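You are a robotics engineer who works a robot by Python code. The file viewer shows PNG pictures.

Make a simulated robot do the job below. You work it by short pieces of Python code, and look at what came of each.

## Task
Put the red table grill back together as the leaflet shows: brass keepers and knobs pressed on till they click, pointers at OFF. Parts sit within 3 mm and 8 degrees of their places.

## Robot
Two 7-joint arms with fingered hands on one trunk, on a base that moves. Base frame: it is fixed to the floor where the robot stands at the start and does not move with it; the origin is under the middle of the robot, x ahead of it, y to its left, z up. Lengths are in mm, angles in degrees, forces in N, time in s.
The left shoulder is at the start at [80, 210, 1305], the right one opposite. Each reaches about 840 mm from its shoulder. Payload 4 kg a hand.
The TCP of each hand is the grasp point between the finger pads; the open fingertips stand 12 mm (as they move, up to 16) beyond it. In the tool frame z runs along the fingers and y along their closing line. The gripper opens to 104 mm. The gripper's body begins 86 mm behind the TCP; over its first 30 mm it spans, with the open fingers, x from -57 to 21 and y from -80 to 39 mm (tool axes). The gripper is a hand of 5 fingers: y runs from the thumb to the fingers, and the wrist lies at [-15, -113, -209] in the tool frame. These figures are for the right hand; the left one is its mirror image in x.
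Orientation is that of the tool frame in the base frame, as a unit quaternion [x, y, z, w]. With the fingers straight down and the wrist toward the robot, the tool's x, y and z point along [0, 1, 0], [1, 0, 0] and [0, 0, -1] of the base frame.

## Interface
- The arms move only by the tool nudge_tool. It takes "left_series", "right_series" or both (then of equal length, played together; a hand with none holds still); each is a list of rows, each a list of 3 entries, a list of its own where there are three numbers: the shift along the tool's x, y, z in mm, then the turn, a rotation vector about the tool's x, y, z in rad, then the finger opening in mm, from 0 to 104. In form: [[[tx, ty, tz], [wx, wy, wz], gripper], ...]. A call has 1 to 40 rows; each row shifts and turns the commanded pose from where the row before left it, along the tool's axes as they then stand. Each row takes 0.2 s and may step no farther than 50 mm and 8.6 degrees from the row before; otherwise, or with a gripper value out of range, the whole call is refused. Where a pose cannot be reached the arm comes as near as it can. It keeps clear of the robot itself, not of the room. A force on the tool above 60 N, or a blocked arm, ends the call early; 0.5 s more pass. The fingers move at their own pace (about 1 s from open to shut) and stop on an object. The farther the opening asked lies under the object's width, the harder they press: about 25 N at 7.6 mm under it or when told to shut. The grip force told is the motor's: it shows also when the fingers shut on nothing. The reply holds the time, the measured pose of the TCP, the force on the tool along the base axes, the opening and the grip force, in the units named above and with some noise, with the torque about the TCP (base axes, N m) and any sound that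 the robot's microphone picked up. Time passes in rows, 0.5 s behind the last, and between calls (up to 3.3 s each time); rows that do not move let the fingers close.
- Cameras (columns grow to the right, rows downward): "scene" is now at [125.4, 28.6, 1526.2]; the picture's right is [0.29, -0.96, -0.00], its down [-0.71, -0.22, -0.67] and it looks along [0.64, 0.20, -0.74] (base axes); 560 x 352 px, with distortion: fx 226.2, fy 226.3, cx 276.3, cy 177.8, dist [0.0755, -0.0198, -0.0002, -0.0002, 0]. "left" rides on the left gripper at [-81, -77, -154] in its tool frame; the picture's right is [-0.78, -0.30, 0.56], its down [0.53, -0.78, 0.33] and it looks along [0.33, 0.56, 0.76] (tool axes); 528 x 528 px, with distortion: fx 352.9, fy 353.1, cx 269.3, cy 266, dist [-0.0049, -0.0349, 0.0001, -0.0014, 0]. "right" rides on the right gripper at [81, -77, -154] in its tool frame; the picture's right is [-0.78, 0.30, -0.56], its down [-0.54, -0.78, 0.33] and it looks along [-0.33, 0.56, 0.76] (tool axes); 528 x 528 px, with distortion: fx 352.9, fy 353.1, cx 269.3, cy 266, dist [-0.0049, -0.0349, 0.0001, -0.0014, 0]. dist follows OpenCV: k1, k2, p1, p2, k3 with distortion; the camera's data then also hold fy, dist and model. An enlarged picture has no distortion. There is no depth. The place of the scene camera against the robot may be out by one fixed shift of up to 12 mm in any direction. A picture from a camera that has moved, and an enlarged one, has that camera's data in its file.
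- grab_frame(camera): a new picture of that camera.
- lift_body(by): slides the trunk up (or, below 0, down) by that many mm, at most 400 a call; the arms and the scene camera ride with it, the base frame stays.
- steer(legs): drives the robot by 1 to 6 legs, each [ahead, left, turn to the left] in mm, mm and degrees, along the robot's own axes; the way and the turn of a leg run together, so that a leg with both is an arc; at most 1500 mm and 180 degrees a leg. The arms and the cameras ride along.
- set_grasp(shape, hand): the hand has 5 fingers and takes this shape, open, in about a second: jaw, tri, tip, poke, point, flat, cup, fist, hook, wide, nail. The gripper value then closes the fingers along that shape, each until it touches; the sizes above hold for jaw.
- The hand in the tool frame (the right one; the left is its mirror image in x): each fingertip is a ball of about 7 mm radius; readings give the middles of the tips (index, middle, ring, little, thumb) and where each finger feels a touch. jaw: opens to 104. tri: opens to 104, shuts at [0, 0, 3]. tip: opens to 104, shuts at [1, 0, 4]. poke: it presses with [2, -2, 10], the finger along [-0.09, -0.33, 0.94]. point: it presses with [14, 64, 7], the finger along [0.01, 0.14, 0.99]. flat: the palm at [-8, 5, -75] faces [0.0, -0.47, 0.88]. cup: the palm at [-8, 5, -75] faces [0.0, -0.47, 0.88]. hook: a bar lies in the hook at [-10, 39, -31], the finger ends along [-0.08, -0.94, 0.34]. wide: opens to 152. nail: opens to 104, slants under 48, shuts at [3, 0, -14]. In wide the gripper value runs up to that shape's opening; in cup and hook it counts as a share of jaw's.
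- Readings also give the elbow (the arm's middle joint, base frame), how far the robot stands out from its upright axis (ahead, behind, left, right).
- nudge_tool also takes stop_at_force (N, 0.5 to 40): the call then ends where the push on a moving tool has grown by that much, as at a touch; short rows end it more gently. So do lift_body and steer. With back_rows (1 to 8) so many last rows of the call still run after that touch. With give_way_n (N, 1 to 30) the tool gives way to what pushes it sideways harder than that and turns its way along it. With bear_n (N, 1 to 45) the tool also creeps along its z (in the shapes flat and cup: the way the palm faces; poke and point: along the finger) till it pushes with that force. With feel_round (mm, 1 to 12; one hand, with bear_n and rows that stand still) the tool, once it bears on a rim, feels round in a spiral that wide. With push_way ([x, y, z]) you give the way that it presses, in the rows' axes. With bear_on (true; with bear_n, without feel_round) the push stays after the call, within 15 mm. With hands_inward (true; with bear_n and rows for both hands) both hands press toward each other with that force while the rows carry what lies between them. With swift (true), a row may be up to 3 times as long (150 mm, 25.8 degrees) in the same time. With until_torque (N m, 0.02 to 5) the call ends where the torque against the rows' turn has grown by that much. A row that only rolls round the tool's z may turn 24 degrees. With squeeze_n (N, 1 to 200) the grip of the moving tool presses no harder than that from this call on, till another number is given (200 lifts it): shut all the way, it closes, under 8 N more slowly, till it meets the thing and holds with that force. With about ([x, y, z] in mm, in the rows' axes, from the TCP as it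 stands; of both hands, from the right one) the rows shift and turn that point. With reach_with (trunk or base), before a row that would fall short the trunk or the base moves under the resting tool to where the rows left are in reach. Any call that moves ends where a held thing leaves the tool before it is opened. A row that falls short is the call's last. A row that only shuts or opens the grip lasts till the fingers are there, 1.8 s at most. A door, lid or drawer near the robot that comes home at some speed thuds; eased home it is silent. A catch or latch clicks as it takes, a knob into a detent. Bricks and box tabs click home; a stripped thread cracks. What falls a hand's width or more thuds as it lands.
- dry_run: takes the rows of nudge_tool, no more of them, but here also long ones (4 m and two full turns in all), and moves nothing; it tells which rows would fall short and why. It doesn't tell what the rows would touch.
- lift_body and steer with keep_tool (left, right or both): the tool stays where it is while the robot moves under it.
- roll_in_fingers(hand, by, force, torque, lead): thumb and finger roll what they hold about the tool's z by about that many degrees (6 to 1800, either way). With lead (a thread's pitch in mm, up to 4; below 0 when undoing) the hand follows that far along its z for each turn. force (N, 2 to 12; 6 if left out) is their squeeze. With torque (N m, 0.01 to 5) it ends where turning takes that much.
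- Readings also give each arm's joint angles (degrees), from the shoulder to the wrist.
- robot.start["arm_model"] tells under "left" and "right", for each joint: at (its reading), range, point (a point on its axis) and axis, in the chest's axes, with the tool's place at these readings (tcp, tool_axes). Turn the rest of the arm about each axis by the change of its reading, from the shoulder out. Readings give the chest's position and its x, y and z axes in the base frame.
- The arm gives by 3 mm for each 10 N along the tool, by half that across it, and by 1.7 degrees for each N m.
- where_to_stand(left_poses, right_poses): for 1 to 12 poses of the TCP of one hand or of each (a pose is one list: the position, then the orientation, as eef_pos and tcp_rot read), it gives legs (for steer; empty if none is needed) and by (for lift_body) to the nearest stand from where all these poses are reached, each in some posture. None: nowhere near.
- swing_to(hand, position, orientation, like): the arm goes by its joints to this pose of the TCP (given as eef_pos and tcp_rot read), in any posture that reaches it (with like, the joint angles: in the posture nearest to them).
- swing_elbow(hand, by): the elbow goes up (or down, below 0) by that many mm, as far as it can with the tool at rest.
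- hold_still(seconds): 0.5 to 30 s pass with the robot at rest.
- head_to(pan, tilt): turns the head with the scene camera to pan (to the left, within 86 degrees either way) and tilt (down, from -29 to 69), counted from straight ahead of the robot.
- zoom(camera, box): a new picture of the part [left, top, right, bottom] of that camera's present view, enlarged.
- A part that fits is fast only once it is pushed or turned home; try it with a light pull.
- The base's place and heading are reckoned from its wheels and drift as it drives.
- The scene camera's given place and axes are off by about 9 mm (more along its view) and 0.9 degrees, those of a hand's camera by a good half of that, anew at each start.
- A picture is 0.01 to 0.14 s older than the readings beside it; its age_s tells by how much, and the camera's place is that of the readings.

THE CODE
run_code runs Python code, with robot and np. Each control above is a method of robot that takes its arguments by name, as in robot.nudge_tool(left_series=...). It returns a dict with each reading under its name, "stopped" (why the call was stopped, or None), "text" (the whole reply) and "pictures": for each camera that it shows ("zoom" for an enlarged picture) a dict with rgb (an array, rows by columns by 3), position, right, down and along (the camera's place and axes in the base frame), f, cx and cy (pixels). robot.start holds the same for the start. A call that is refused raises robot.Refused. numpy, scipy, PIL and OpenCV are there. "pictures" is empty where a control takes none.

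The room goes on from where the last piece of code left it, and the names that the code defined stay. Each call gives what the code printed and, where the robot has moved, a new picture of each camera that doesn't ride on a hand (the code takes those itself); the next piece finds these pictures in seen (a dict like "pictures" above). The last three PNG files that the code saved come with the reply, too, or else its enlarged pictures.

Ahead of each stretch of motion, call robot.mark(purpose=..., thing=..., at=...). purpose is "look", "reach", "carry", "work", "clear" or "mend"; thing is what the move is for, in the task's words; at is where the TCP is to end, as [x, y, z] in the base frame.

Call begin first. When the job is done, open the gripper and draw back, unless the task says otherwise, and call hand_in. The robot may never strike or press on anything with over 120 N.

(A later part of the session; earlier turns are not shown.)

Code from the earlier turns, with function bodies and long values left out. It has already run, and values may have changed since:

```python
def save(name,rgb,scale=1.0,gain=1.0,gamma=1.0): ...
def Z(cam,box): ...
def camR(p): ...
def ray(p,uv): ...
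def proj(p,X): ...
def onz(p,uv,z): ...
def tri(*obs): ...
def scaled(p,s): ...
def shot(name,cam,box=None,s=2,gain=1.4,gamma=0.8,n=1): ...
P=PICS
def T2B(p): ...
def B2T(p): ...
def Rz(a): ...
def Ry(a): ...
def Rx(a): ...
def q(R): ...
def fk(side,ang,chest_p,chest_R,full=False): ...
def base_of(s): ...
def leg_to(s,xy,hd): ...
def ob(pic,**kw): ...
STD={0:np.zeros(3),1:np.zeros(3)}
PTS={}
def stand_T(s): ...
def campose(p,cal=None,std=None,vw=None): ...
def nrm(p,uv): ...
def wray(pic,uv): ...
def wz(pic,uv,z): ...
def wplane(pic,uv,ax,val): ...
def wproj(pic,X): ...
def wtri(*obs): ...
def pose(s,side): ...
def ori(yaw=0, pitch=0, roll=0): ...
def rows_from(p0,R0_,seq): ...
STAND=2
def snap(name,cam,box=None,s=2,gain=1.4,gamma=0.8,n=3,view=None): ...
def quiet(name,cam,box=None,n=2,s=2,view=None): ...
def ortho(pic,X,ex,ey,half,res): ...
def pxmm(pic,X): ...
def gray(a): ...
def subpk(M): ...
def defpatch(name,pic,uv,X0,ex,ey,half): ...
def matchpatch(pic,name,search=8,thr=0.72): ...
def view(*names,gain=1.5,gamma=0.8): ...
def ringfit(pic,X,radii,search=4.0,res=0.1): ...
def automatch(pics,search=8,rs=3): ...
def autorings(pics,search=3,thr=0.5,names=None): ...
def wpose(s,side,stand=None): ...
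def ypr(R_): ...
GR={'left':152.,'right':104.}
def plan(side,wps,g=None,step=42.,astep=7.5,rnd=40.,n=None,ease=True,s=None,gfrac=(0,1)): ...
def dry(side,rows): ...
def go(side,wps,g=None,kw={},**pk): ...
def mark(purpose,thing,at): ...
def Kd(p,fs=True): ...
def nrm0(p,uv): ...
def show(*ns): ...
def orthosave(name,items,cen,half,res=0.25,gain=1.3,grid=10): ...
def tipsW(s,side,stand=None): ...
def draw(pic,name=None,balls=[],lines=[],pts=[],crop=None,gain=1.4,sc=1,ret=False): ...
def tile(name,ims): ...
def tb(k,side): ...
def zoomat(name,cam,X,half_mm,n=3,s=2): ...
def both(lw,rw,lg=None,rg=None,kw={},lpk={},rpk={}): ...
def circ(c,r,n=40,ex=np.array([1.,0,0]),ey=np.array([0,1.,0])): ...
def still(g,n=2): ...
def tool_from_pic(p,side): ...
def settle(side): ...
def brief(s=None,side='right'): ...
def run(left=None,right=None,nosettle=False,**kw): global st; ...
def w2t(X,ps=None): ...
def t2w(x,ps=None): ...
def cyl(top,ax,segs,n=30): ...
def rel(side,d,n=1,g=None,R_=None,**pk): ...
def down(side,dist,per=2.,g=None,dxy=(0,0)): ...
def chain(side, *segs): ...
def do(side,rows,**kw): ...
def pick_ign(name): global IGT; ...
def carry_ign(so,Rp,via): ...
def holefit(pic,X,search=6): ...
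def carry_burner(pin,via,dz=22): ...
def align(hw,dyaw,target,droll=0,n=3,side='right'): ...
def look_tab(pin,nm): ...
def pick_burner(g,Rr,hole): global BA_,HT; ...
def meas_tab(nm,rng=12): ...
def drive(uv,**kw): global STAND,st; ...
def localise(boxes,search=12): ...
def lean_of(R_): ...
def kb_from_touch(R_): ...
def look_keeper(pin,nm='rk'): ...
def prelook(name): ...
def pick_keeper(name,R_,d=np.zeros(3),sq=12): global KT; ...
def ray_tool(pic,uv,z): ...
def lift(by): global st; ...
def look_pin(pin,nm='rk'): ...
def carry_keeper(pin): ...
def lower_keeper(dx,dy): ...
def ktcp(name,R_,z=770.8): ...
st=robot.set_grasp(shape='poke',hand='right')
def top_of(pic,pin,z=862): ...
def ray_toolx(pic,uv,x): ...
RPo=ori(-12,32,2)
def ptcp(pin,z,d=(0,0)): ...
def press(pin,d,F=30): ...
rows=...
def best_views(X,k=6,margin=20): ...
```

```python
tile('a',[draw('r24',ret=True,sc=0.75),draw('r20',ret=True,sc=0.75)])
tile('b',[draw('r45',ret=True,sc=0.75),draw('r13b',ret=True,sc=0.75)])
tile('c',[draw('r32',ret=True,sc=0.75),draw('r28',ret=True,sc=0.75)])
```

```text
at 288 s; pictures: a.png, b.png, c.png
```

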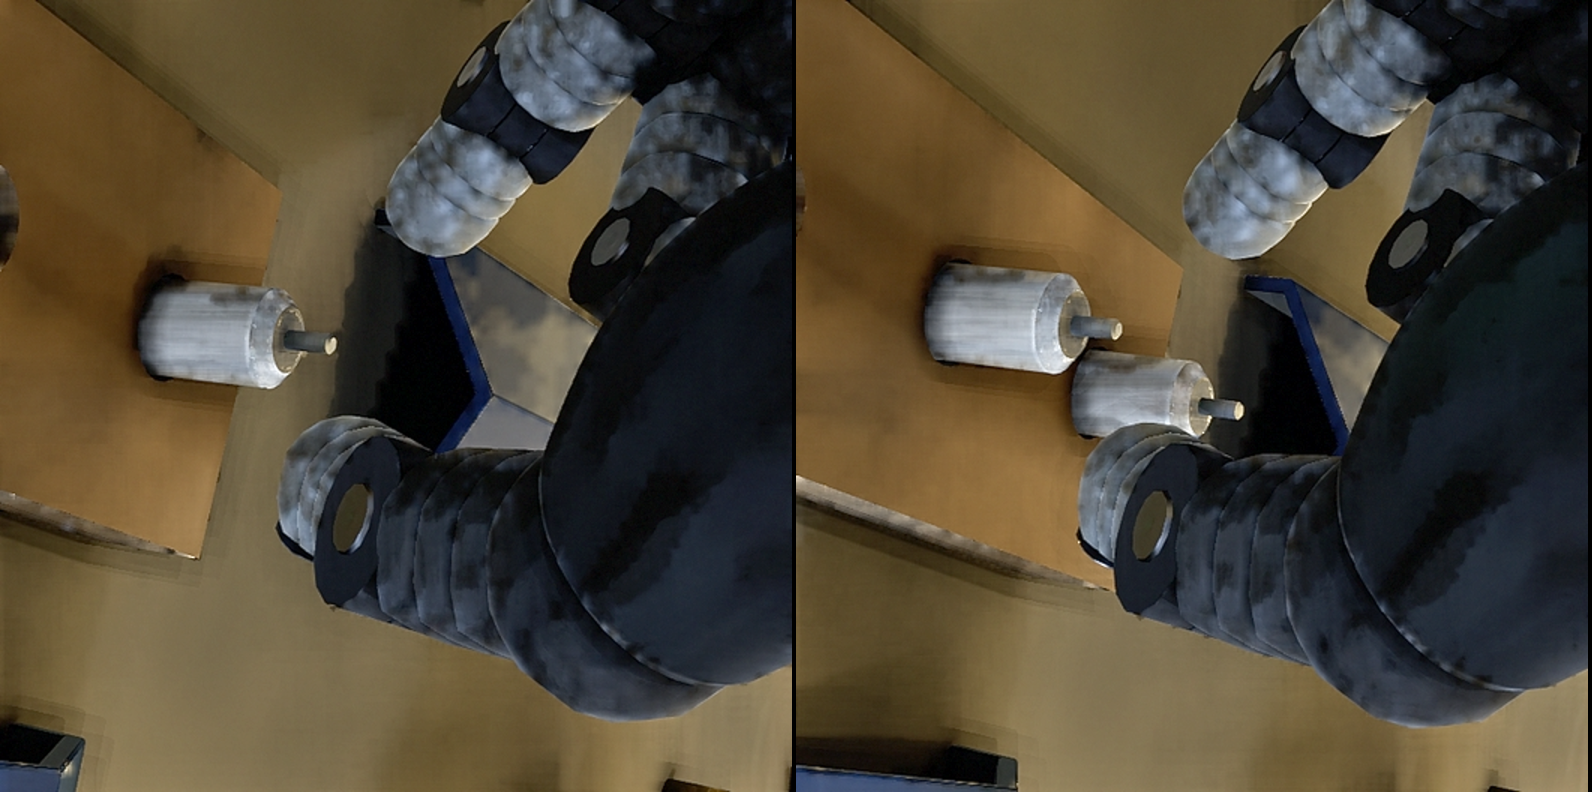

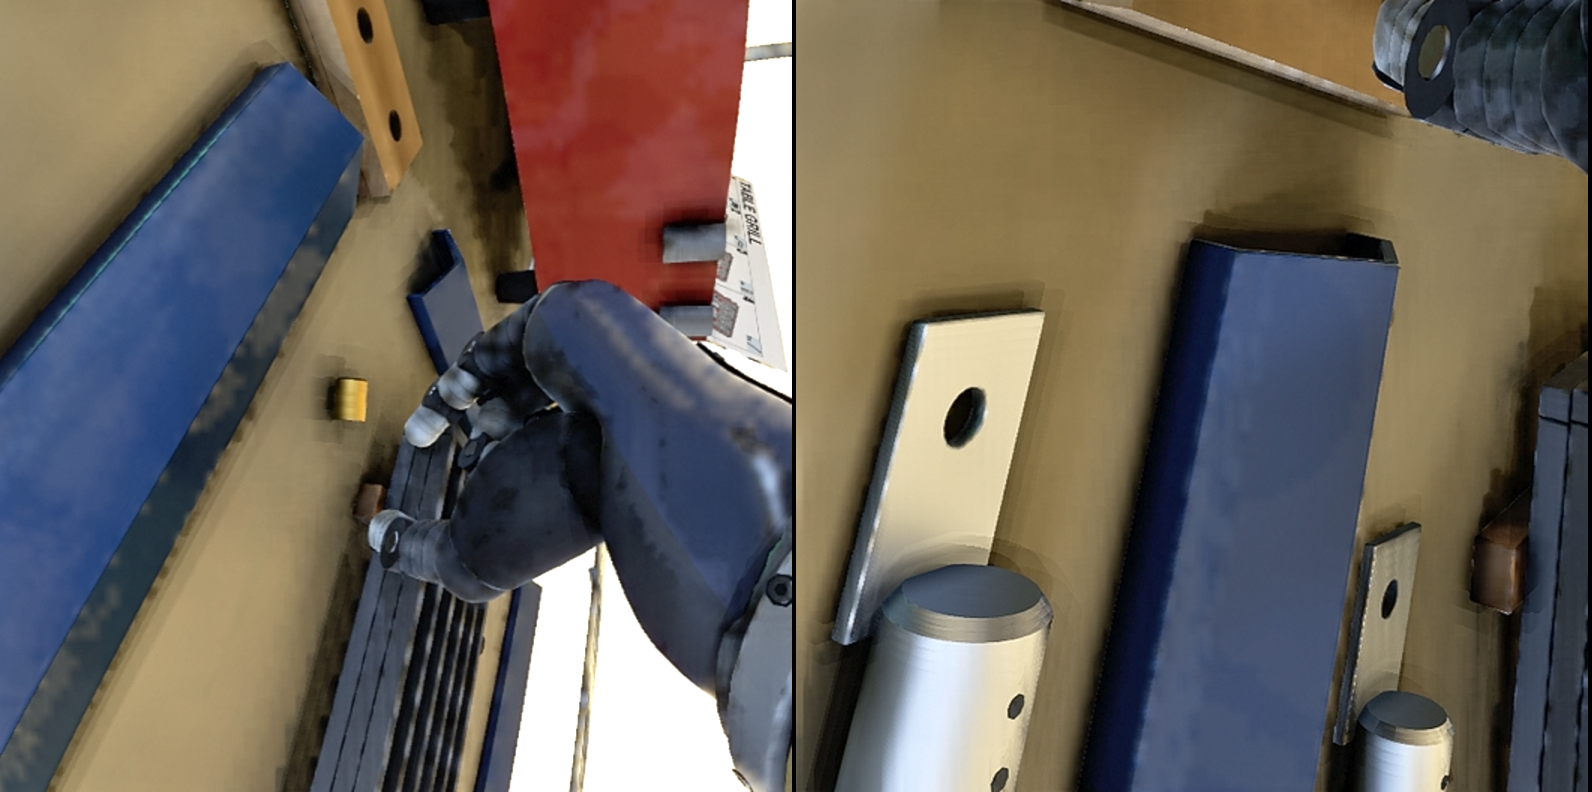

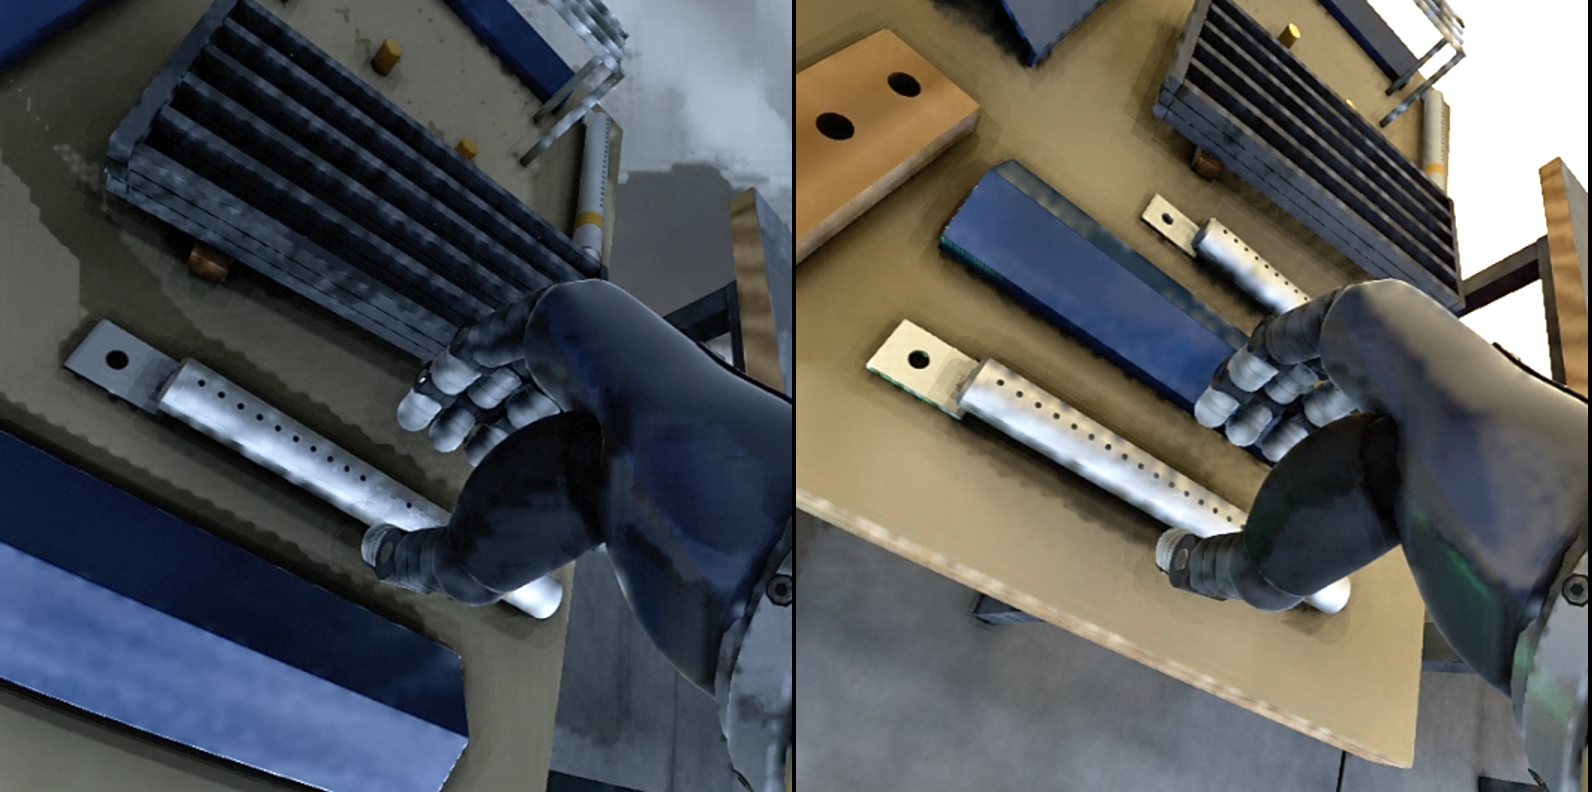

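```python
u0=PTS['t2rF'][0]
f=lambda x,y:( (x-796)/0.75, y/0.75)
for nm,uv in [('skirt bottom outer',f(1247,276)),('skirt top outer',f(1296,279)),('skirt bottom inner',f(1245,290))]:
    print(nm,wplane('r20',uv,0,u0))
print('ridge',wplane('r24',(493/0.75,396/0.75),0,u0),'bottom',wplane('r24',(377/0.75,211/0.75),0,u0))
g=lambda x,y:(x/0.75,y/0.75)
for uv in [g(434,230),g(447,230),g(464,262),g(407,296),g(421,296)]: print(wplane('r45',uv,0,u0))
# t1 left end
v0=PTS['t1rL'][1]
for uv in [f(1193,240),f(1232,250),f(1398,265),f(1390,240),f(1348,233)]: print('t1',wplane('r13b',uv,1,v0))
for uv in [g(257,70),g(288,62),g(364,135)]: print('t1 r45',wplane('r45',uv,1,v0))
```

```text
skirt bottom outer [ 832.52 -154.5   760.29]
skirt top outer [ 832.52 -154.23  770.45]
skirt bottom inner [ 832.52 -157.25  760.35]
ridge [ 832.52 -184.94  786.42] bottom [ 832.52 -155.43  760.02]
[ 832.52 -154.38  759.39]
[ 832.52 -155.62  768.19]
[ 832.52 -186.41  786.13]
[ 832.52 -212.12  758.85]
[ 832.52 -212.59  767.45]
t1 [ 701.28 -240.21  759.36]
t1 [ 700.87 -240.21  768.1 ]
t1 [ 728.19 -240.21  787.23]
t1 [ 759.83 -240.21  769.01]
t1 [ 755.83 -240.21  760.86]
t1 r45 [ 698.92 -240.21  756.  ]
t1 r45 [ 699.12 -240.21  769.12]
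t1 r45 [ 728.13 -240.21  786.14]
at 288 s; pictures: none, as the robot has not moved
```

```python
def basew():
    Rs,ts=stand_T(STD[STAND]); return (Rs@B2T(np.r_[base_of(st)[:2],0])+ts)[:2]
print(basew())
def test(side,wps,stand=None,dz=0,full=False):
    sh=np.zeros(3) if stand is None else np.r_[basew()-np.array(stand),0]
    sh=sh-np.array([0,0,dz])
    p0,R0_=wpose(st,side); seq=[(np.array(p,float)+sh,R,GR[side]) for p,R in wps]
    t=robot.dry_run(**{side+'_series':rows_from(p0,R0_,seq)})['text']
    return t if full else t.split('\n')[0][:400]
up=(np.array([900,150,1000.]),ori(0,10,0))
for yaw in (90,-90):
  for nm,pk,pl in [('t2->L',(960,-185),(857,237)),('t2->M',(960,-185),(857,107)),('t2->R',(960,-185),(857,-22))]:
    R=ori(yaw)
    print(yaw,nm,test('right',[up,((*pk,1000),R),((*pk,771),R),((*pk,980),R),((*pl,980),R),((*pl,886),R)]))
  for nm,pk,pl in [('t1->L',(729,-368),(857,237)),('t1->M',(729,-368),(857,107))]:
    R=ori(yaw)
    print(yaw,nm,test('right',[up,((*pk,1000),ori(0)),((*pk,771),ori(0)),((*pk,980),ori(yaw/3)),((*pl,980),R),((*pl,886),R)]))
print(test('right',[up,((960,-185,1000),ori(90)),((960,-185,771),ori(90))],full=True))
```

```text
[522.89 112.2 ]
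90 t2->L every row is in reach
90 t2->M every row is in reach
90 t2->R every row is in reach
90 t1->L right hand would fall short: row 2, 3 (row 2: the arm would meet the robot's body; short by 324.0 mm and 5.0 degrees; another posture of the arm reaches the last pose; with reach_with the robot looks for a place from which the rows are in reach)
90 t1->M right hand would fall short: row 2, 3, 5, 6 (row 2: the arm would meet the robot's body; short by 324.0 mm and 5.0 degrees; another posture of the arm reaches the last pose; with reach_with the robot looks for a place from which the rows are in reach)
-90 t2->L every row is in reach
-90 t2->M every row is in reach
-90 t2->R every row is in reach
-90 t1->L right hand would fall short: row 2, 3, 5, 6 (row 2: the arm would meet the robot's body; short by 324.0 mm and 5.0 degrees; another posture of the arm reaches the last pose; with reach_with the robot looks for a place from which the rows are in reach)
-90 t1->M right hand would fall short: row 2, 3 (row 2: the arm would meet the robot's body; short by 324.0 mm and 5.0 degrees; another posture of the arm reaches the last pose; with reach_with the robot looks for a place from which the rows are in reach)
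every row is in reach
right fingertips at the last pose, as now bent (base frame): [[970.0, 103.0, 770.0], [982.0, 105.0, 819.0], [998.0, 107.0, 827.0], [1011.0, 108.0, 834.0], [968.0, 100.0, 813.0]]
at 288 s; pictures: scene
```

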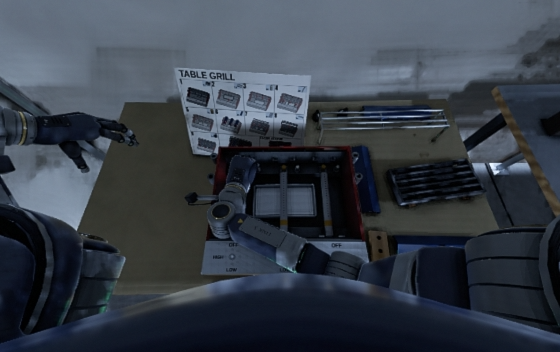

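```python
seen_=set()
for nm,p in P.items():
    s=p['st']; c=s['clock']
    if c in seen_ or nm.startswith('_'): continue
    seen_.add(c)
    if s['right_grip_width']>25: print(nm,c,s['right_grip_width'],s['right_fingertips'])
print([k for k in st])
```

```text
Traceback (most recent call last):
  File "code125", line 3, in <module>
    s=p['st']; c=s['clock']
      ~^^^^^^
KeyError: 'st'
at 288 s; pictures: none, as the robot has not moved
```

```python
seen_=set()
for nm,p in P.items():
    if 'st' not in p or nm.startswith('_'): continue
    s=p['st']; c=s['clock']
    if c in seen_ : continue
    seen_.add(c)
    if s['right_grip_width']>14: print(nm,c,s['right_grip_width'],np.round(s['right_fingertips']).astype(int).tolist())
print([k for k in st])
```

```text
s2 4.3 103.2 [[6, 59, 3], [-11, 59, 4], [-28, 60, 0], [-43, 57, -20], [1, -59, 2]]
s3 7.0 103.6 [[6, 59, 3], [-11, 59, 4], [-28, 60, 0], [-43, 57, -20], [1, -59, 2]]
l4 10.8 103.6 [[6, 59, 3], [-11, 59, 4], [-28, 60, 0], [-43, 57, -20], [1, -59, 2]]
l5 12.3 103.6 [[6, 59, 3], [-11, 59, 4], [-28, 60, 0], [-43, 57, -20], [1, -59, 2]]
l6 17.1 103.6 [[6, 59, 3], [-11, 59, 4], [-28, 60, 0], [-43, 57, -20], [1, -59, 2]]
l7 20.9 103.6 [[6, 59, 3], [-11, 59, 4], [-28, 60, 0], [-43, 57, -20], [1, -59, 2]]
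l8 22.4 103.6 [[6, 59, 3], [-11, 59, 4], [-28, 60, 0], [-43, 57, -20], [1, -59, 2]]
l9 25.3 103.6 [[6, 59, 3], [-11, 59, 4], [-28, 60, 0], [-43, 57, -20], [1, -59, 2]]
l10 27.3 103.6 [[6, 59, 3], [-11, 59, 4], [-28, 60, 0], [-43, 57, -20], [1, -59, 2]]
l11 30.5 103.6 [[6, 59, 3], [-11, 59, 4], [-28, 60, 0], [-43, 57, -20], [1, -59, 2]]
l12 34.2 103.6 [[6, 59, 3], [-11, 59, 4], [-28, 60, 0], [-43, 57, -20], [1, -59, 2]]
l12a 35.1 97.7 [[0, 57, 1], [-10, -3, -44], [-25, -7, -51], [-36, -9, -56], [1, -59, 2]]
r13 45.8 26.9 [[1, 23, 4], [-9, -4, -47], [-26, -7, -55], [-37, -8, -61], [0, -23, 3]]
r14 47.1 23.1 [[0, 18, 3], [-9, -4, -47], [-26, -7, -55], [-36, -8, -62], [0, -19, 2]]
r19 59.4 24.8 [[0, 19, 4], [-8, -4, -46], [-25, -7, -55], [-36, -8, -62], [0, -20, 4]]
r20 63.3 24.8 [[0, 19, 4], [-8, -4, -46], [-25, -7, -55], [-36, -8, -62], [0, -20, 4]]
r23 77.1 26.0 [[0, 20, 4], [-8, -5, -47], [-25, -8, -55], [-36, -8, -62], [-1, -20, 3]]
r24 80.4 26.0 [[0, 20, 4], [-8, -5, -47], [-25, -8, -55], [-36, -8, -62], [-1, -20, 3]]
r27 96.3 22.4 [[1, 18, 4], [-8, -4, -47], [-25, -6, -55], [-36, -8, -63], [0, -18, 1]]
r28 100.7 44.4 [[6, 30, 4], [-11, 28, 4], [-27, 31, 0], [-42, 31, -12], [0, -30, 3]]
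rb 146.3 15.6 [[5, 17, 4], [-11, 15, 3], [-28, 13, 0], [-42, 13, -12], [1, -15, 3]]
rb1 105.1 15.0 [[6, 16, 4], [-12, 14, 4], [-28, 13, 0], [-43, 12, -12], [2, -15, 3]]
r29 112.4 14.4 [[6, 15, 4], [-11, 14, 4], [-28, 13, 0], [-43, 12, -12], [-1, -16, 3]]
r30a 113.2 14.4 [[6, 15, 4], [-11, 14, 4], [-28, 13, 0], [-43, 12, -12], [-1, -16, 3]]
r31a 115.3 14.3 [[6, 15, 4], [-11, 13, 3], [-27, 13, 0], [-43, 12, -12], [0, -16, 4]]
r32 122.4 38.7 [[6, 27, 5], [-11, 27, 4], [-27, 27, 0], [-43, 29, -12], [1, -28, 3]]
r33a 131.5 14.9 [[7, 15, 4], [-11, 15, 4], [-26, 14, 0], [-42, 12, -12], [0, -16, 3]]
r34a 133.8 14.9 [[7, 15, 4], [-11, 15, 3], [-28, 12, -2], [-42, 12, -12], [0, -16, 3]]
r35 138.4 36.8 [[6, 25, 4], [-11, 26, 3], [-28, 26, 0], [-43, 29, -11], [0, -27, 2]]
s36 140.7 36.8 [[6, 25, 4], [-11, 26, 3], [-28, 26, 0], [-43, 29, -11], [0, -27, 2]]
r37 142.6 35.8 [[6, 26, 4], [-11, 24, 4], [-27, 25, 0], [-42, 28, -12], [0, -26, 3]]
r38 144.4 35.8 [[6, 26, 4], [-11, 24, 4], [-27, 25, 0], [-42, 28, -12], [0, -26, 3]]
loc4_0 153.9 14.2 [[6, 15, 4], [-11, 15, 4], [-28, 13, 0], [-42, 13, -12], [-1, -16, 3]]
r40a 155.9 14.2 [[6, 15, 4], [-11, 15, 4], [-28, 14, 0], [-42, 13, -12], [-1, -16, 3]]
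r41a 156.9 14.2 [[6, 15, 4], [-11, 15, 4], [-28, 14, 0], [-42, 13, -12], [-1, -16, 3]]
r42a 159.1 14.3 [[6, 15, 4], [-11, 15, 4], [-26, 13, 0], [-42, 13, -12], [1, -16, 3]]
r43 168.5 23.1 [[1, 19, 4], [-9, -4, -46], [-25, -7, -55], [-37, -8, -62], [0, -20, 3]]
r45 177.7 32.5 [[0, 23, 5], [-8, -5, -47], [-25, -6, -56], [-36, -8, -62], [1, -23, 2]]
r46 180.2 25.6 [[-1, 20, 4], [-8, -4, -48], [-25, -6, -56], [-37, -8, -61], [0, -21, 3]]
r49 192.4 92.1 [[8, 58, 3], [-9, 52, 4], [-26, -7, -56], [-36, -8, -62], [0, -60, 0]]
rp 248.0 27.1 [[9, 21, 5], [-10, 21, 4], [-26, -6, -55], [-37, -9, -60], [0, -21, 3]]
['stopped', 'text', 'clock', 'left_eef_pos', 'left_tcp_rot', 'left_contact_force', 'left_wrist_torque', 'left_grip_width', 'left_gripper_force', 'left_shape', 'left_fingertips', 'left_joint angles', 'left_elbow', 'right_eef_pos', 'right_tcp_rot', 'right_contact_force', 'right_wrist_torque', 'right_grip_width', 'right_gripper_force', 'right_shape', 'right_fingertips', 'right_touch', 'right_joint angles', 'right_elbow', "right joints allow a turn about the tool's z of", 'trunk travel left (down, up)', 'robot x, y, heading', 'stands out', 'chest position', 'chest axes', 'head pan, tilt', 'heard', 'stopped in row 16 (right hand)', 'pictures']
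at 288 s; pictures: none, as the robot has not moved
```

```python
mark('clear','brass keeper (left)',(935,190,990))
go('right',[((950,236,905),RPo),((942,228,950),RPo),((935,180,995),ori(8,22,0))],rnd=25)
st=robot.set_grasp(shape='tri',hand='right'); GR['right']=104; settle('right')
T2c=(PTS['t2rF']+PTS['t2rB'])/2; R90=ori(89.7)
mark('reach','heat tent 1 of 3',(T2c[0],T2c[1],771))
go('right',[((950,-60,1005),ori(60,6,0)),((T2c[0],-207,975),R90),((T2c[0],-205,850),R90),((T2c[0],T2c[1]-1,808),R90)],g=76,gfrac=(0,0.5),rnd=35)
quiet('r3','right',None,n=2); quiet('s3_','scene',[300,120,460,220],n=2)
def tent_lines(c,yaw,zb=None,R_=None):
    # c: centre of the bottom plane
    Rm=Rz(yaw) if R_ is None else R_; h=127.3
    prof=np.array([[0,-30,0],[0,-30,10],[0,0,26],[0,30,10],[0,30,0.]])
    L=[prof+[h,0,0],prof-[h,0,0]]+[np.array([p_+[h,0,0],p_-[h,0,0]]) for p_ in prof]
    return [np.array(c)+l@Rm.T for l in L]
def dens(L,n=12): return [np.vstack([np.linspace(l[i],l[i+1],n) for i in range(len(l)-1)]) for l in L]
draw('r3',lines=dens(tent_lines((T2c[0],T2c[1],760.5),-0.3)),balls=tb('r3','right'))
print(tipsW(st,'right'))
```

```text
t=290.0 stop= | right W=[935.9 180.3 995.2] ypr=[ 8.1 21.4 -0.3] F=[0.  0.7 0.7] tq=[-0.04  0.01  0.  ] w=0.2 gf=0.0 J=[-72, 8, 16, 107, -43, -72, 44] elb=[ 605.  -75. 1006.]
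t=296.2 stop= | right W=[ 959.6 -187.1  805.9] ypr=[89.4  0.   0.2] F=[-0.4  0.7  0.2] tq=[ 0.03 -0.03  0.  ] w=76.6 gf=0.0 J=[51, 32, -42, 55, 56, -93, -108] elb=[ 688. -216. 1044.]
[[ 951.84 -141.81  801.9 ]
 [ 968.14 -142.38  802.13]
 [ 984.91 -194.39  860.54]
 [ 996.42 -195.91  867.2 ]
 [ 959.69 -232.39  802.11]]
at 296 s; pictures: scene, r3.png
```

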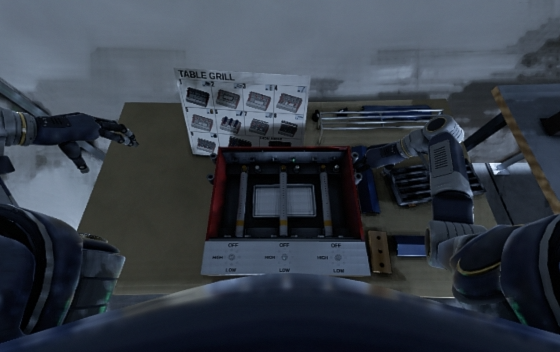

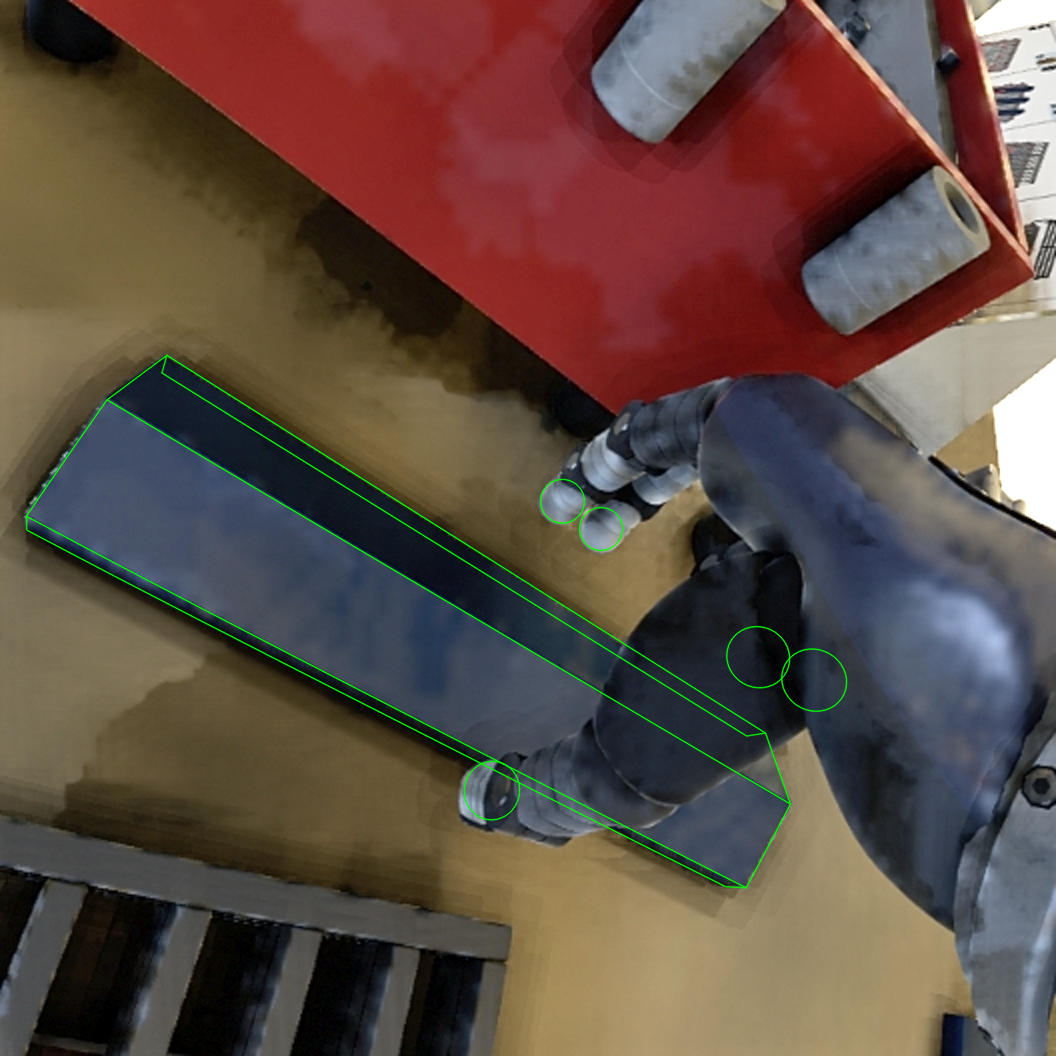

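```python
p,R_=wpose(st,'right')
rows=rel('right',[0,1.2,778-p[2]],n=3,g=71)+down('right',9,1.5,g=71)
run(right=rows,stop_at_force=3); print(tipsW(st,'right'))
```

```text
t=299.4 stop=stopped in row 9 (right hand): the force on the tool changed by as much as was asked; the commanded pose now lies on the row's line, as far along as t | right W=[ 961.7 -185.3  771.4] ypr=[89.4  0.1  0.2] F=[-0.7 -0.1  1.7] tq=[ 0.07 -0.02  0.01] w=71.9 gf=0.2 J=[48, 33, -41, 47, 57, -88, -113] elb=[ 695. -215. 1046.]
   + right_touch : [None, [-13.5, 42.9, 12.2], None, None, None]
[[ 952.76 -142.49  767.5 ]
 [ 971.56 -142.77  767.04]
 [ 986.97 -192.59  826.02]
 [ 998.78 -194.02  832.88]
 [ 961.62 -228.88  768.37]]
at 299 s; pictures: scene
```

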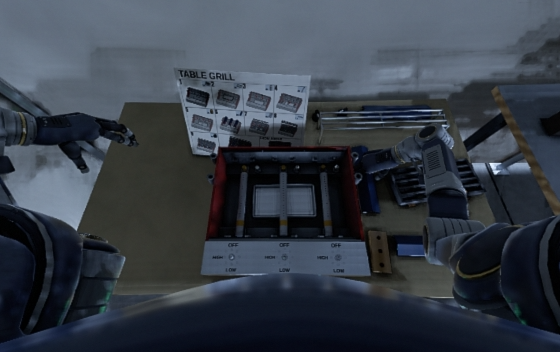

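```python
rows=rel('right',[-0.5,0,0.9],n=1,g=66)+still(50,5)
run(right=rows,squeeze_n=12); print(tipsW(st,'right'))
quiet('r4','right',None,n=2)
draw('r4',lines=dens(tent_lines((T2c[0],T2c[1],760.5),-0.3)),balls=tb('r4','right'))
```

```text
t=301.4 stop= | right W=[ 958.6 -186.8  771.8] ypr=[89.5 -0.   0.3] F=[-0.1 -0.2 -0.3] tq=[ 0.03 -0.01 -0.01] w=54.7 gf=12.2 J=[48, 32, -42, 48, 57, -88, -113] elb=[ 693. -213. 1047.]
   + right_touch : [[8.2, 31.0, 4.4], [-8.6, 30.7, 3.6], None, None, [0.2, -29.0, 3.2]]
[[ 950.6  -150.78  768.32]
 [ 967.59 -151.03  767.73]
 [ 982.98 -191.86  834.96]
 [ 994.89 -193.87  841.3 ]
 [ 958.48 -220.75  767.68]]
at 301 s; pictures: scene, r4.png
```

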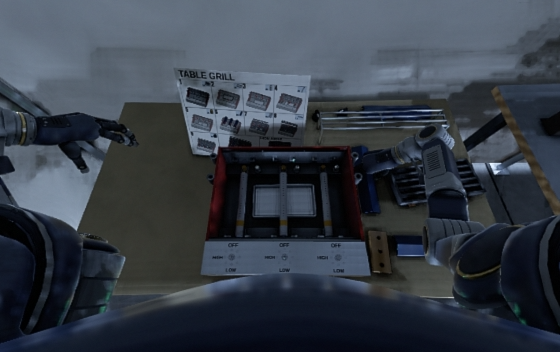

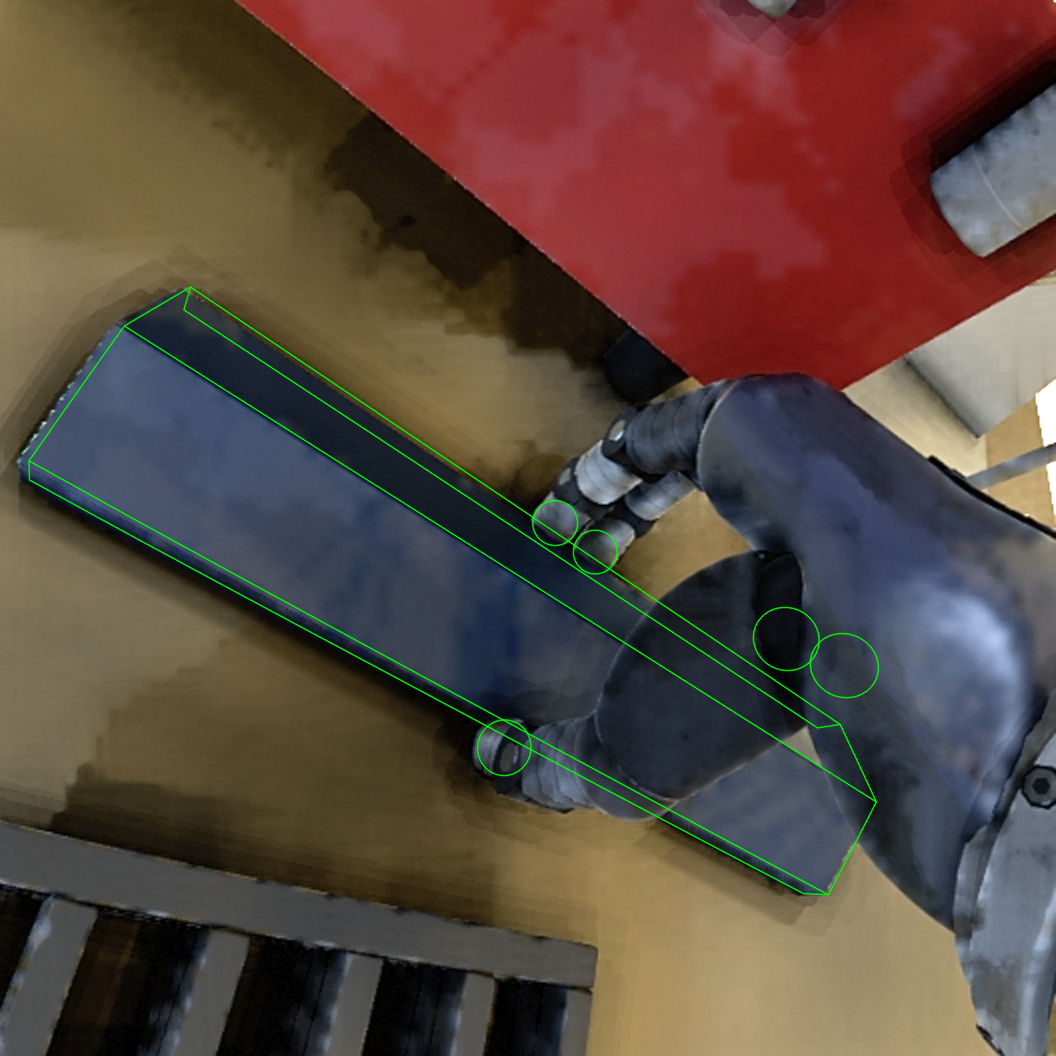

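```python
mark('carry','heat tent 1 of 3',(857,237.7,888))
p,R_=wpose(st,'right')
go('right',[(p+[0,0,25],R_),(p+[0,-14,70],R_)],step=20,rnd=15)
assert st['right_gripper_force']>9 and st['right_grip_width']>52
print(st['right_fingertips'])
go('right',[((955,-203,975),R90),((900,-60,985),R90),((857,200,985),R90),((857,237.7,955),R90)],step=38,rnd=45)
print(st['right_fingertips'])
quiet('r5','right',None,n=3); quiet('s5','scene',[190,130,330,260],n=3)
Tt=(np.array(wpose(P['r4']['st'],'right')[1]).T@(np.array([T2c[0]-1,T2c[1]-0.5,760.5])-wpose(P['r4']['st'],'right')[0]), wpose(P['r4']['st'],'right')[1].T@Rz(-0.3))
def held(Tt,s=None,side='right',stand=None):
    p,R_=wpose(s or st,side,stand); return p+R_@Tt[0],R_@Tt[1]
c,Rm=held(Tt); print(c)
draw('r5',lines=dens(tent_lines(c,0,R_=Rm))); draw('s5',lines=dens(tent_lines(c,0,R_=Rm)))
```

```text
t=303.1 stop= | right W=[ 959.1 -200.2  843.4] ypr=[89.3  0.   0.2] F=[ 0.1 -0.  -2.2] tq=[ 0.01 -0.01  0.01] w=54.7 gf=11.7 J=[52, 33, -40, 61, 56, -99, -106] elb=[ 688. -224. 1045.]
   + right_touch : [[7.8, 30.7, 3.9], [-9.8, 30.9, 3.5], None, None, [-0.4, -28.9, 3.4]]
[[8.3, 35.9, 3.5], [-8.7, 35.8, 4.0], [-25.9, -3.7, -66.4], [-37.0, -5.1, -69.7], [-0.2, -34.0, 4.1]]
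t=307.5 stop= | right W=[855.8 238.  955. ] ypr=[90.   0.1 -0.3] F=[-0.7 -0.5 -2.3] tq=[-0.   -0.01  0.03] w=54.7 gf=12.8 J=[8, 36, -68, 96, 49, -73, -23] elb=[ 767. -137. 1060.]
   + right_touch : [[7.5, 31.1, 3.9], [-8.9, 30.5, 3.9], None, None, [-0.2, -28.7, 2.6]]
[[8.3, 35.9, 3.5], [-8.7, 35.8, 4.0], [-25.9, -3.7, -66.4], [-37.0, -5.1, -69.7], [-0.2, -34.0, 4.1]]
[856.11 238.82 943.71]
at 308 s; pictures: scene, r5.png, s5.png
```

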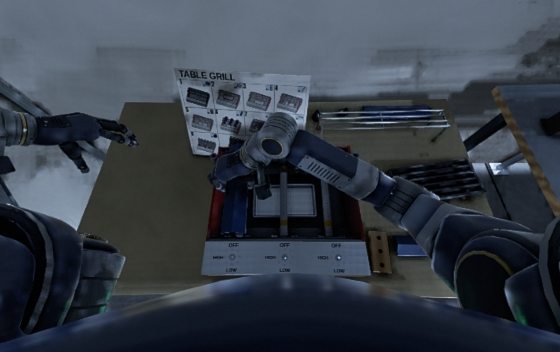

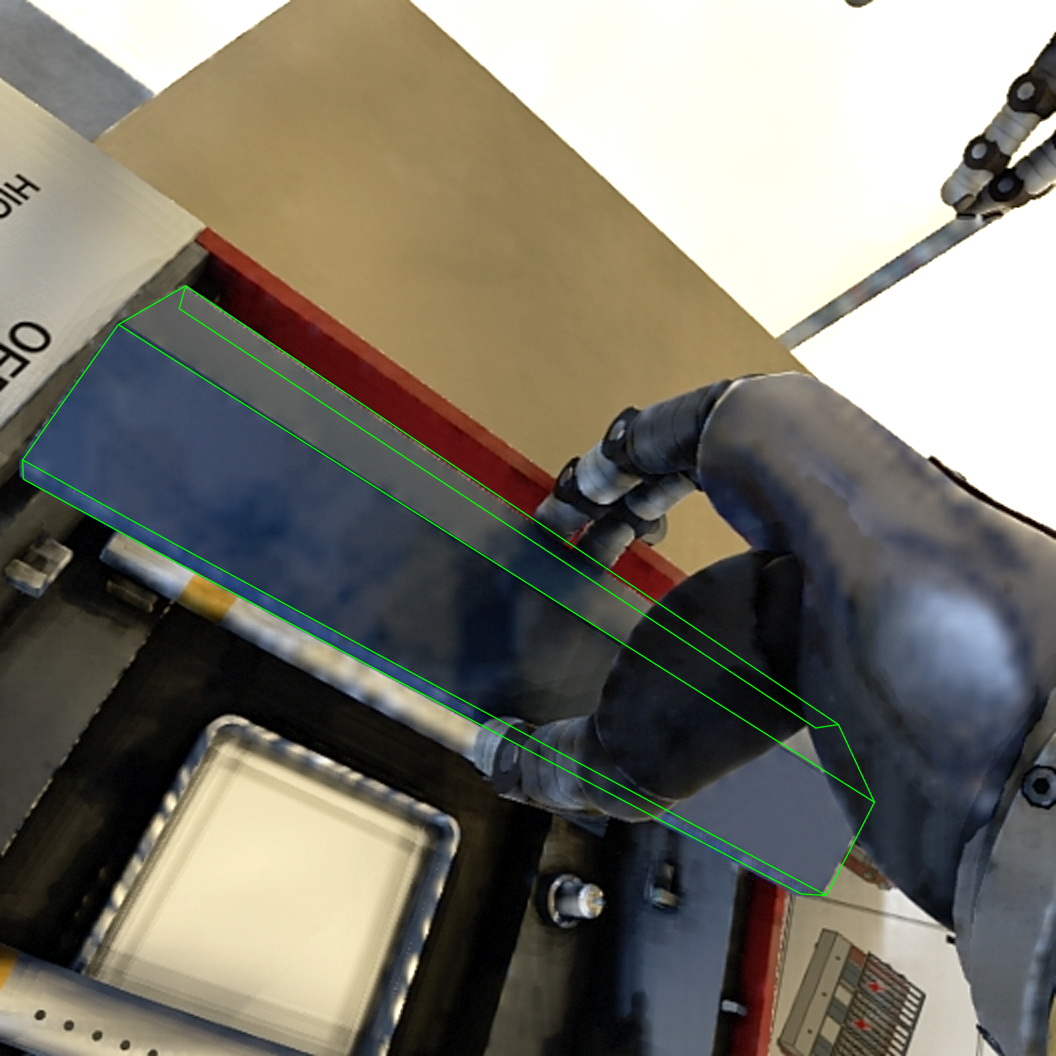

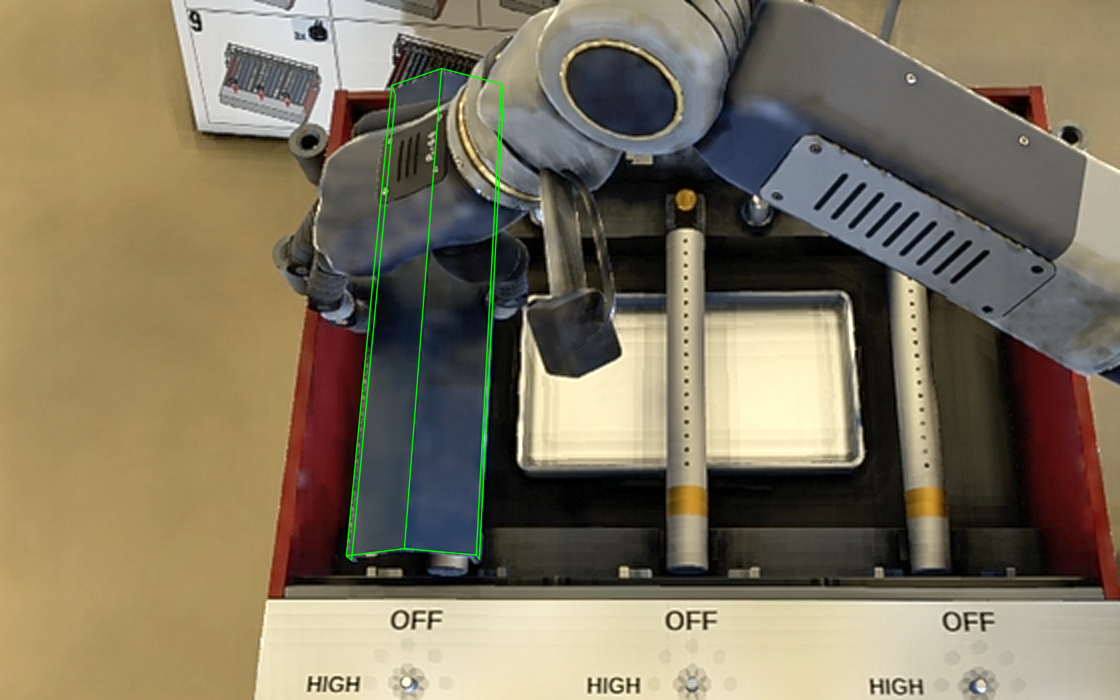

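```python
zoomat('s5f','scene',np.array([735,237,890.]),70); zoomat('s5m','scene',np.array([735,107,890.]),70)
zoomat('r5f','right',np.array([732,205,890.]),45); zoomat('r5b','right',np.array([980,205,890.]),50)
quiet('l5_','left',None,n=2)
orthosave('a',[('s5f',877),('s5f',911),('r5f',877)],(735,237),(35,55),res=0.2)
orthosave('b',[('r5b',877),('r5b',911),('r0',877),('r0',911)],(980,190),(35,40),res=0.2)
view('l5_')
```

```text
a: tile 551 px wide; u=735+(175-row)*0.2, v=237+(275-col)*0.2
b: tile 401 px wide; u=980+(175-row)*0.2, v=190+(200-col)*0.2
at 308 s; pictures: a.png, b.png, l5_.png
```

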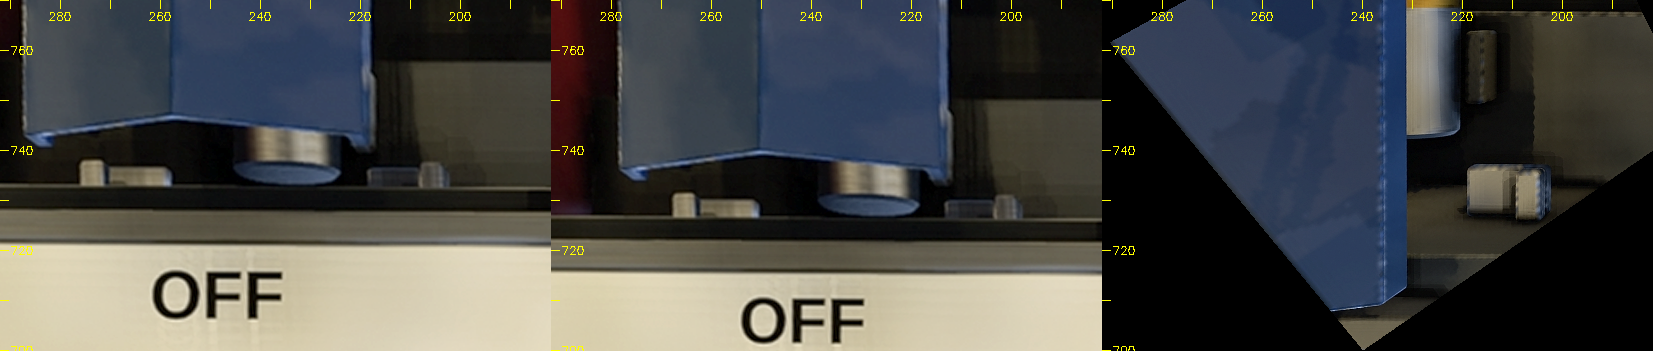

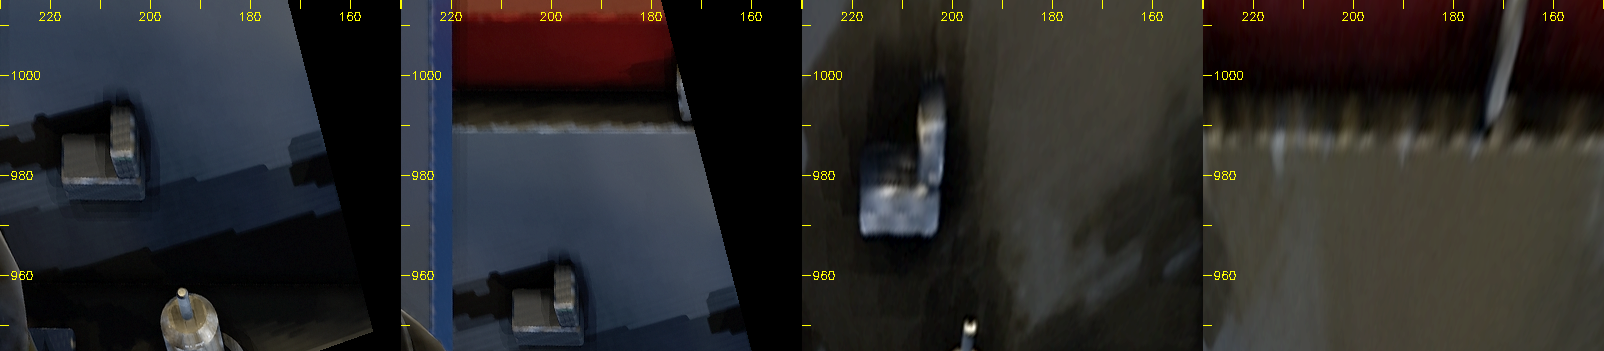

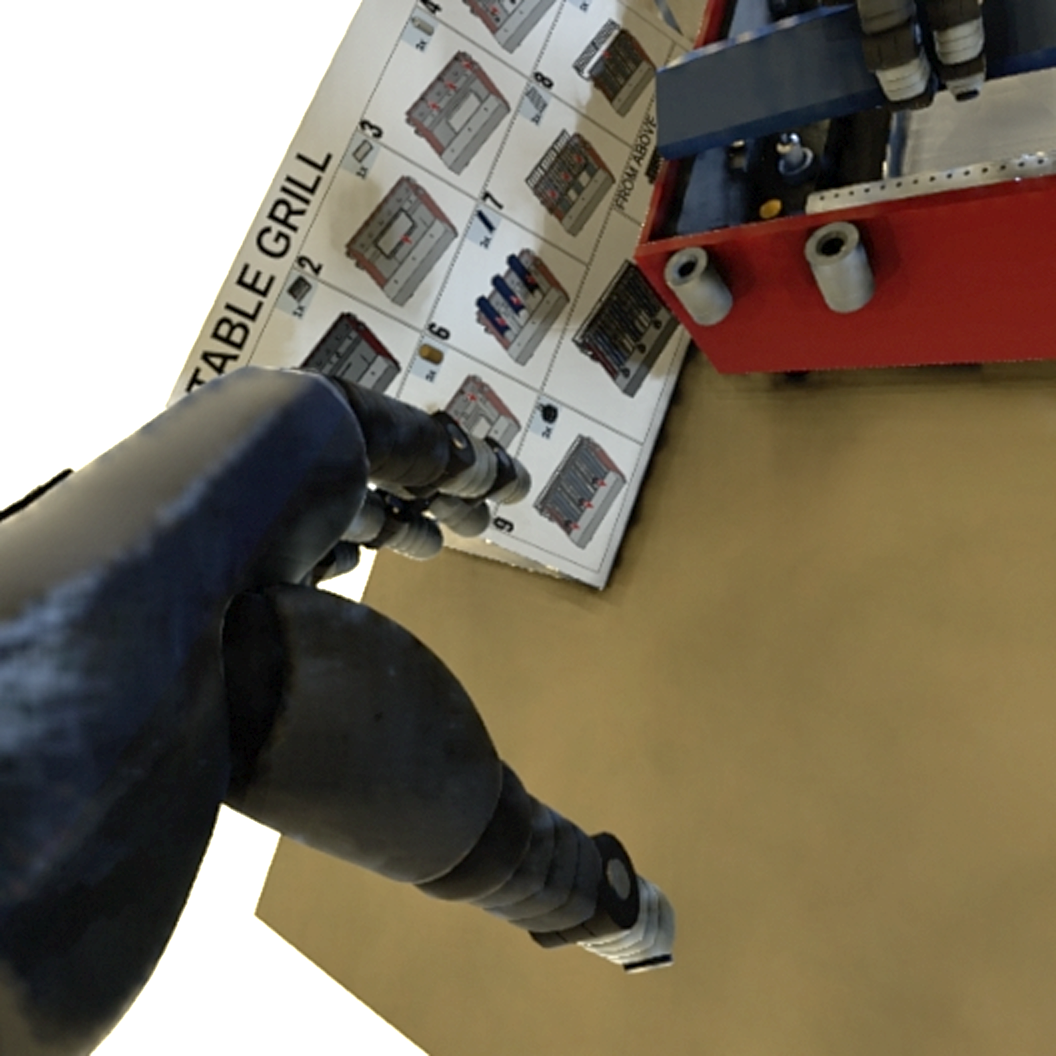

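```python
def yaw_of(Rm): return np.degrees(np.arctan2(Rm[1,0],Rm[0,0]))
c,Rm=held(Tt); print(c,yaw_of(Rm),Rm[2])
p,R_=wpose(st,'right')
D=Rz((-0.25-yaw_of(Rm))*0.8)
rows=plan('right',[(p+[0.5,-0.4,-26],D@R_)],n=3)
run(right=rows)
quiet('r6','right',None,n=3); zoomat('s6f','scene',np.array([735,237,900.]),70);  zoomat('r6b','right',np.array([980,215,905.]),50)
c,Rm=held(Tt); print(c,yaw_of(Rm),Rm[2])
seat=dens([np.array([[726.5,150,911],[726.5,300,911]]),np.array([[987,150,911],[987,300,911]])])
tile('a',[draw('s6f',lines=dens(tent_lines(c,0,R_=Rm))+seat,ret=True,sc=0.8),draw('r6b',lines=dens(tent_lines(c,0,R_=Rm))+seat,ret=True,sc=0.6)])
draw('r6',lines=dens(tent_lines(c,0,R_=Rm))+seat)
```

```text
[856.11 238.82 943.71] 0.2102848920135401 [0.01 0.   1.  ]
t=308.6 stop= | right W=[856.5 236.8 926.4] ypr=[89.9  0.  -0.2] F=[ 0.3  0.2 -1. ] tq=[-0.02  0.04 -0.02] w=54.7 gf=11.8 J=[10, 33, -70, 93, 48, -70, -26] elb=[ 760. -144. 1050.]
   + right_touch : [[7.6, 30.6, 3.8], [-9.1, 30.7, 4.1], None, None, [0.1, -28.9, 2.4]]
[856.73 237.66 915.12] 0.13417654495931855 [0.01 0.   1.  ]
at 309 s; pictures: scene, a.png, r6.png
```

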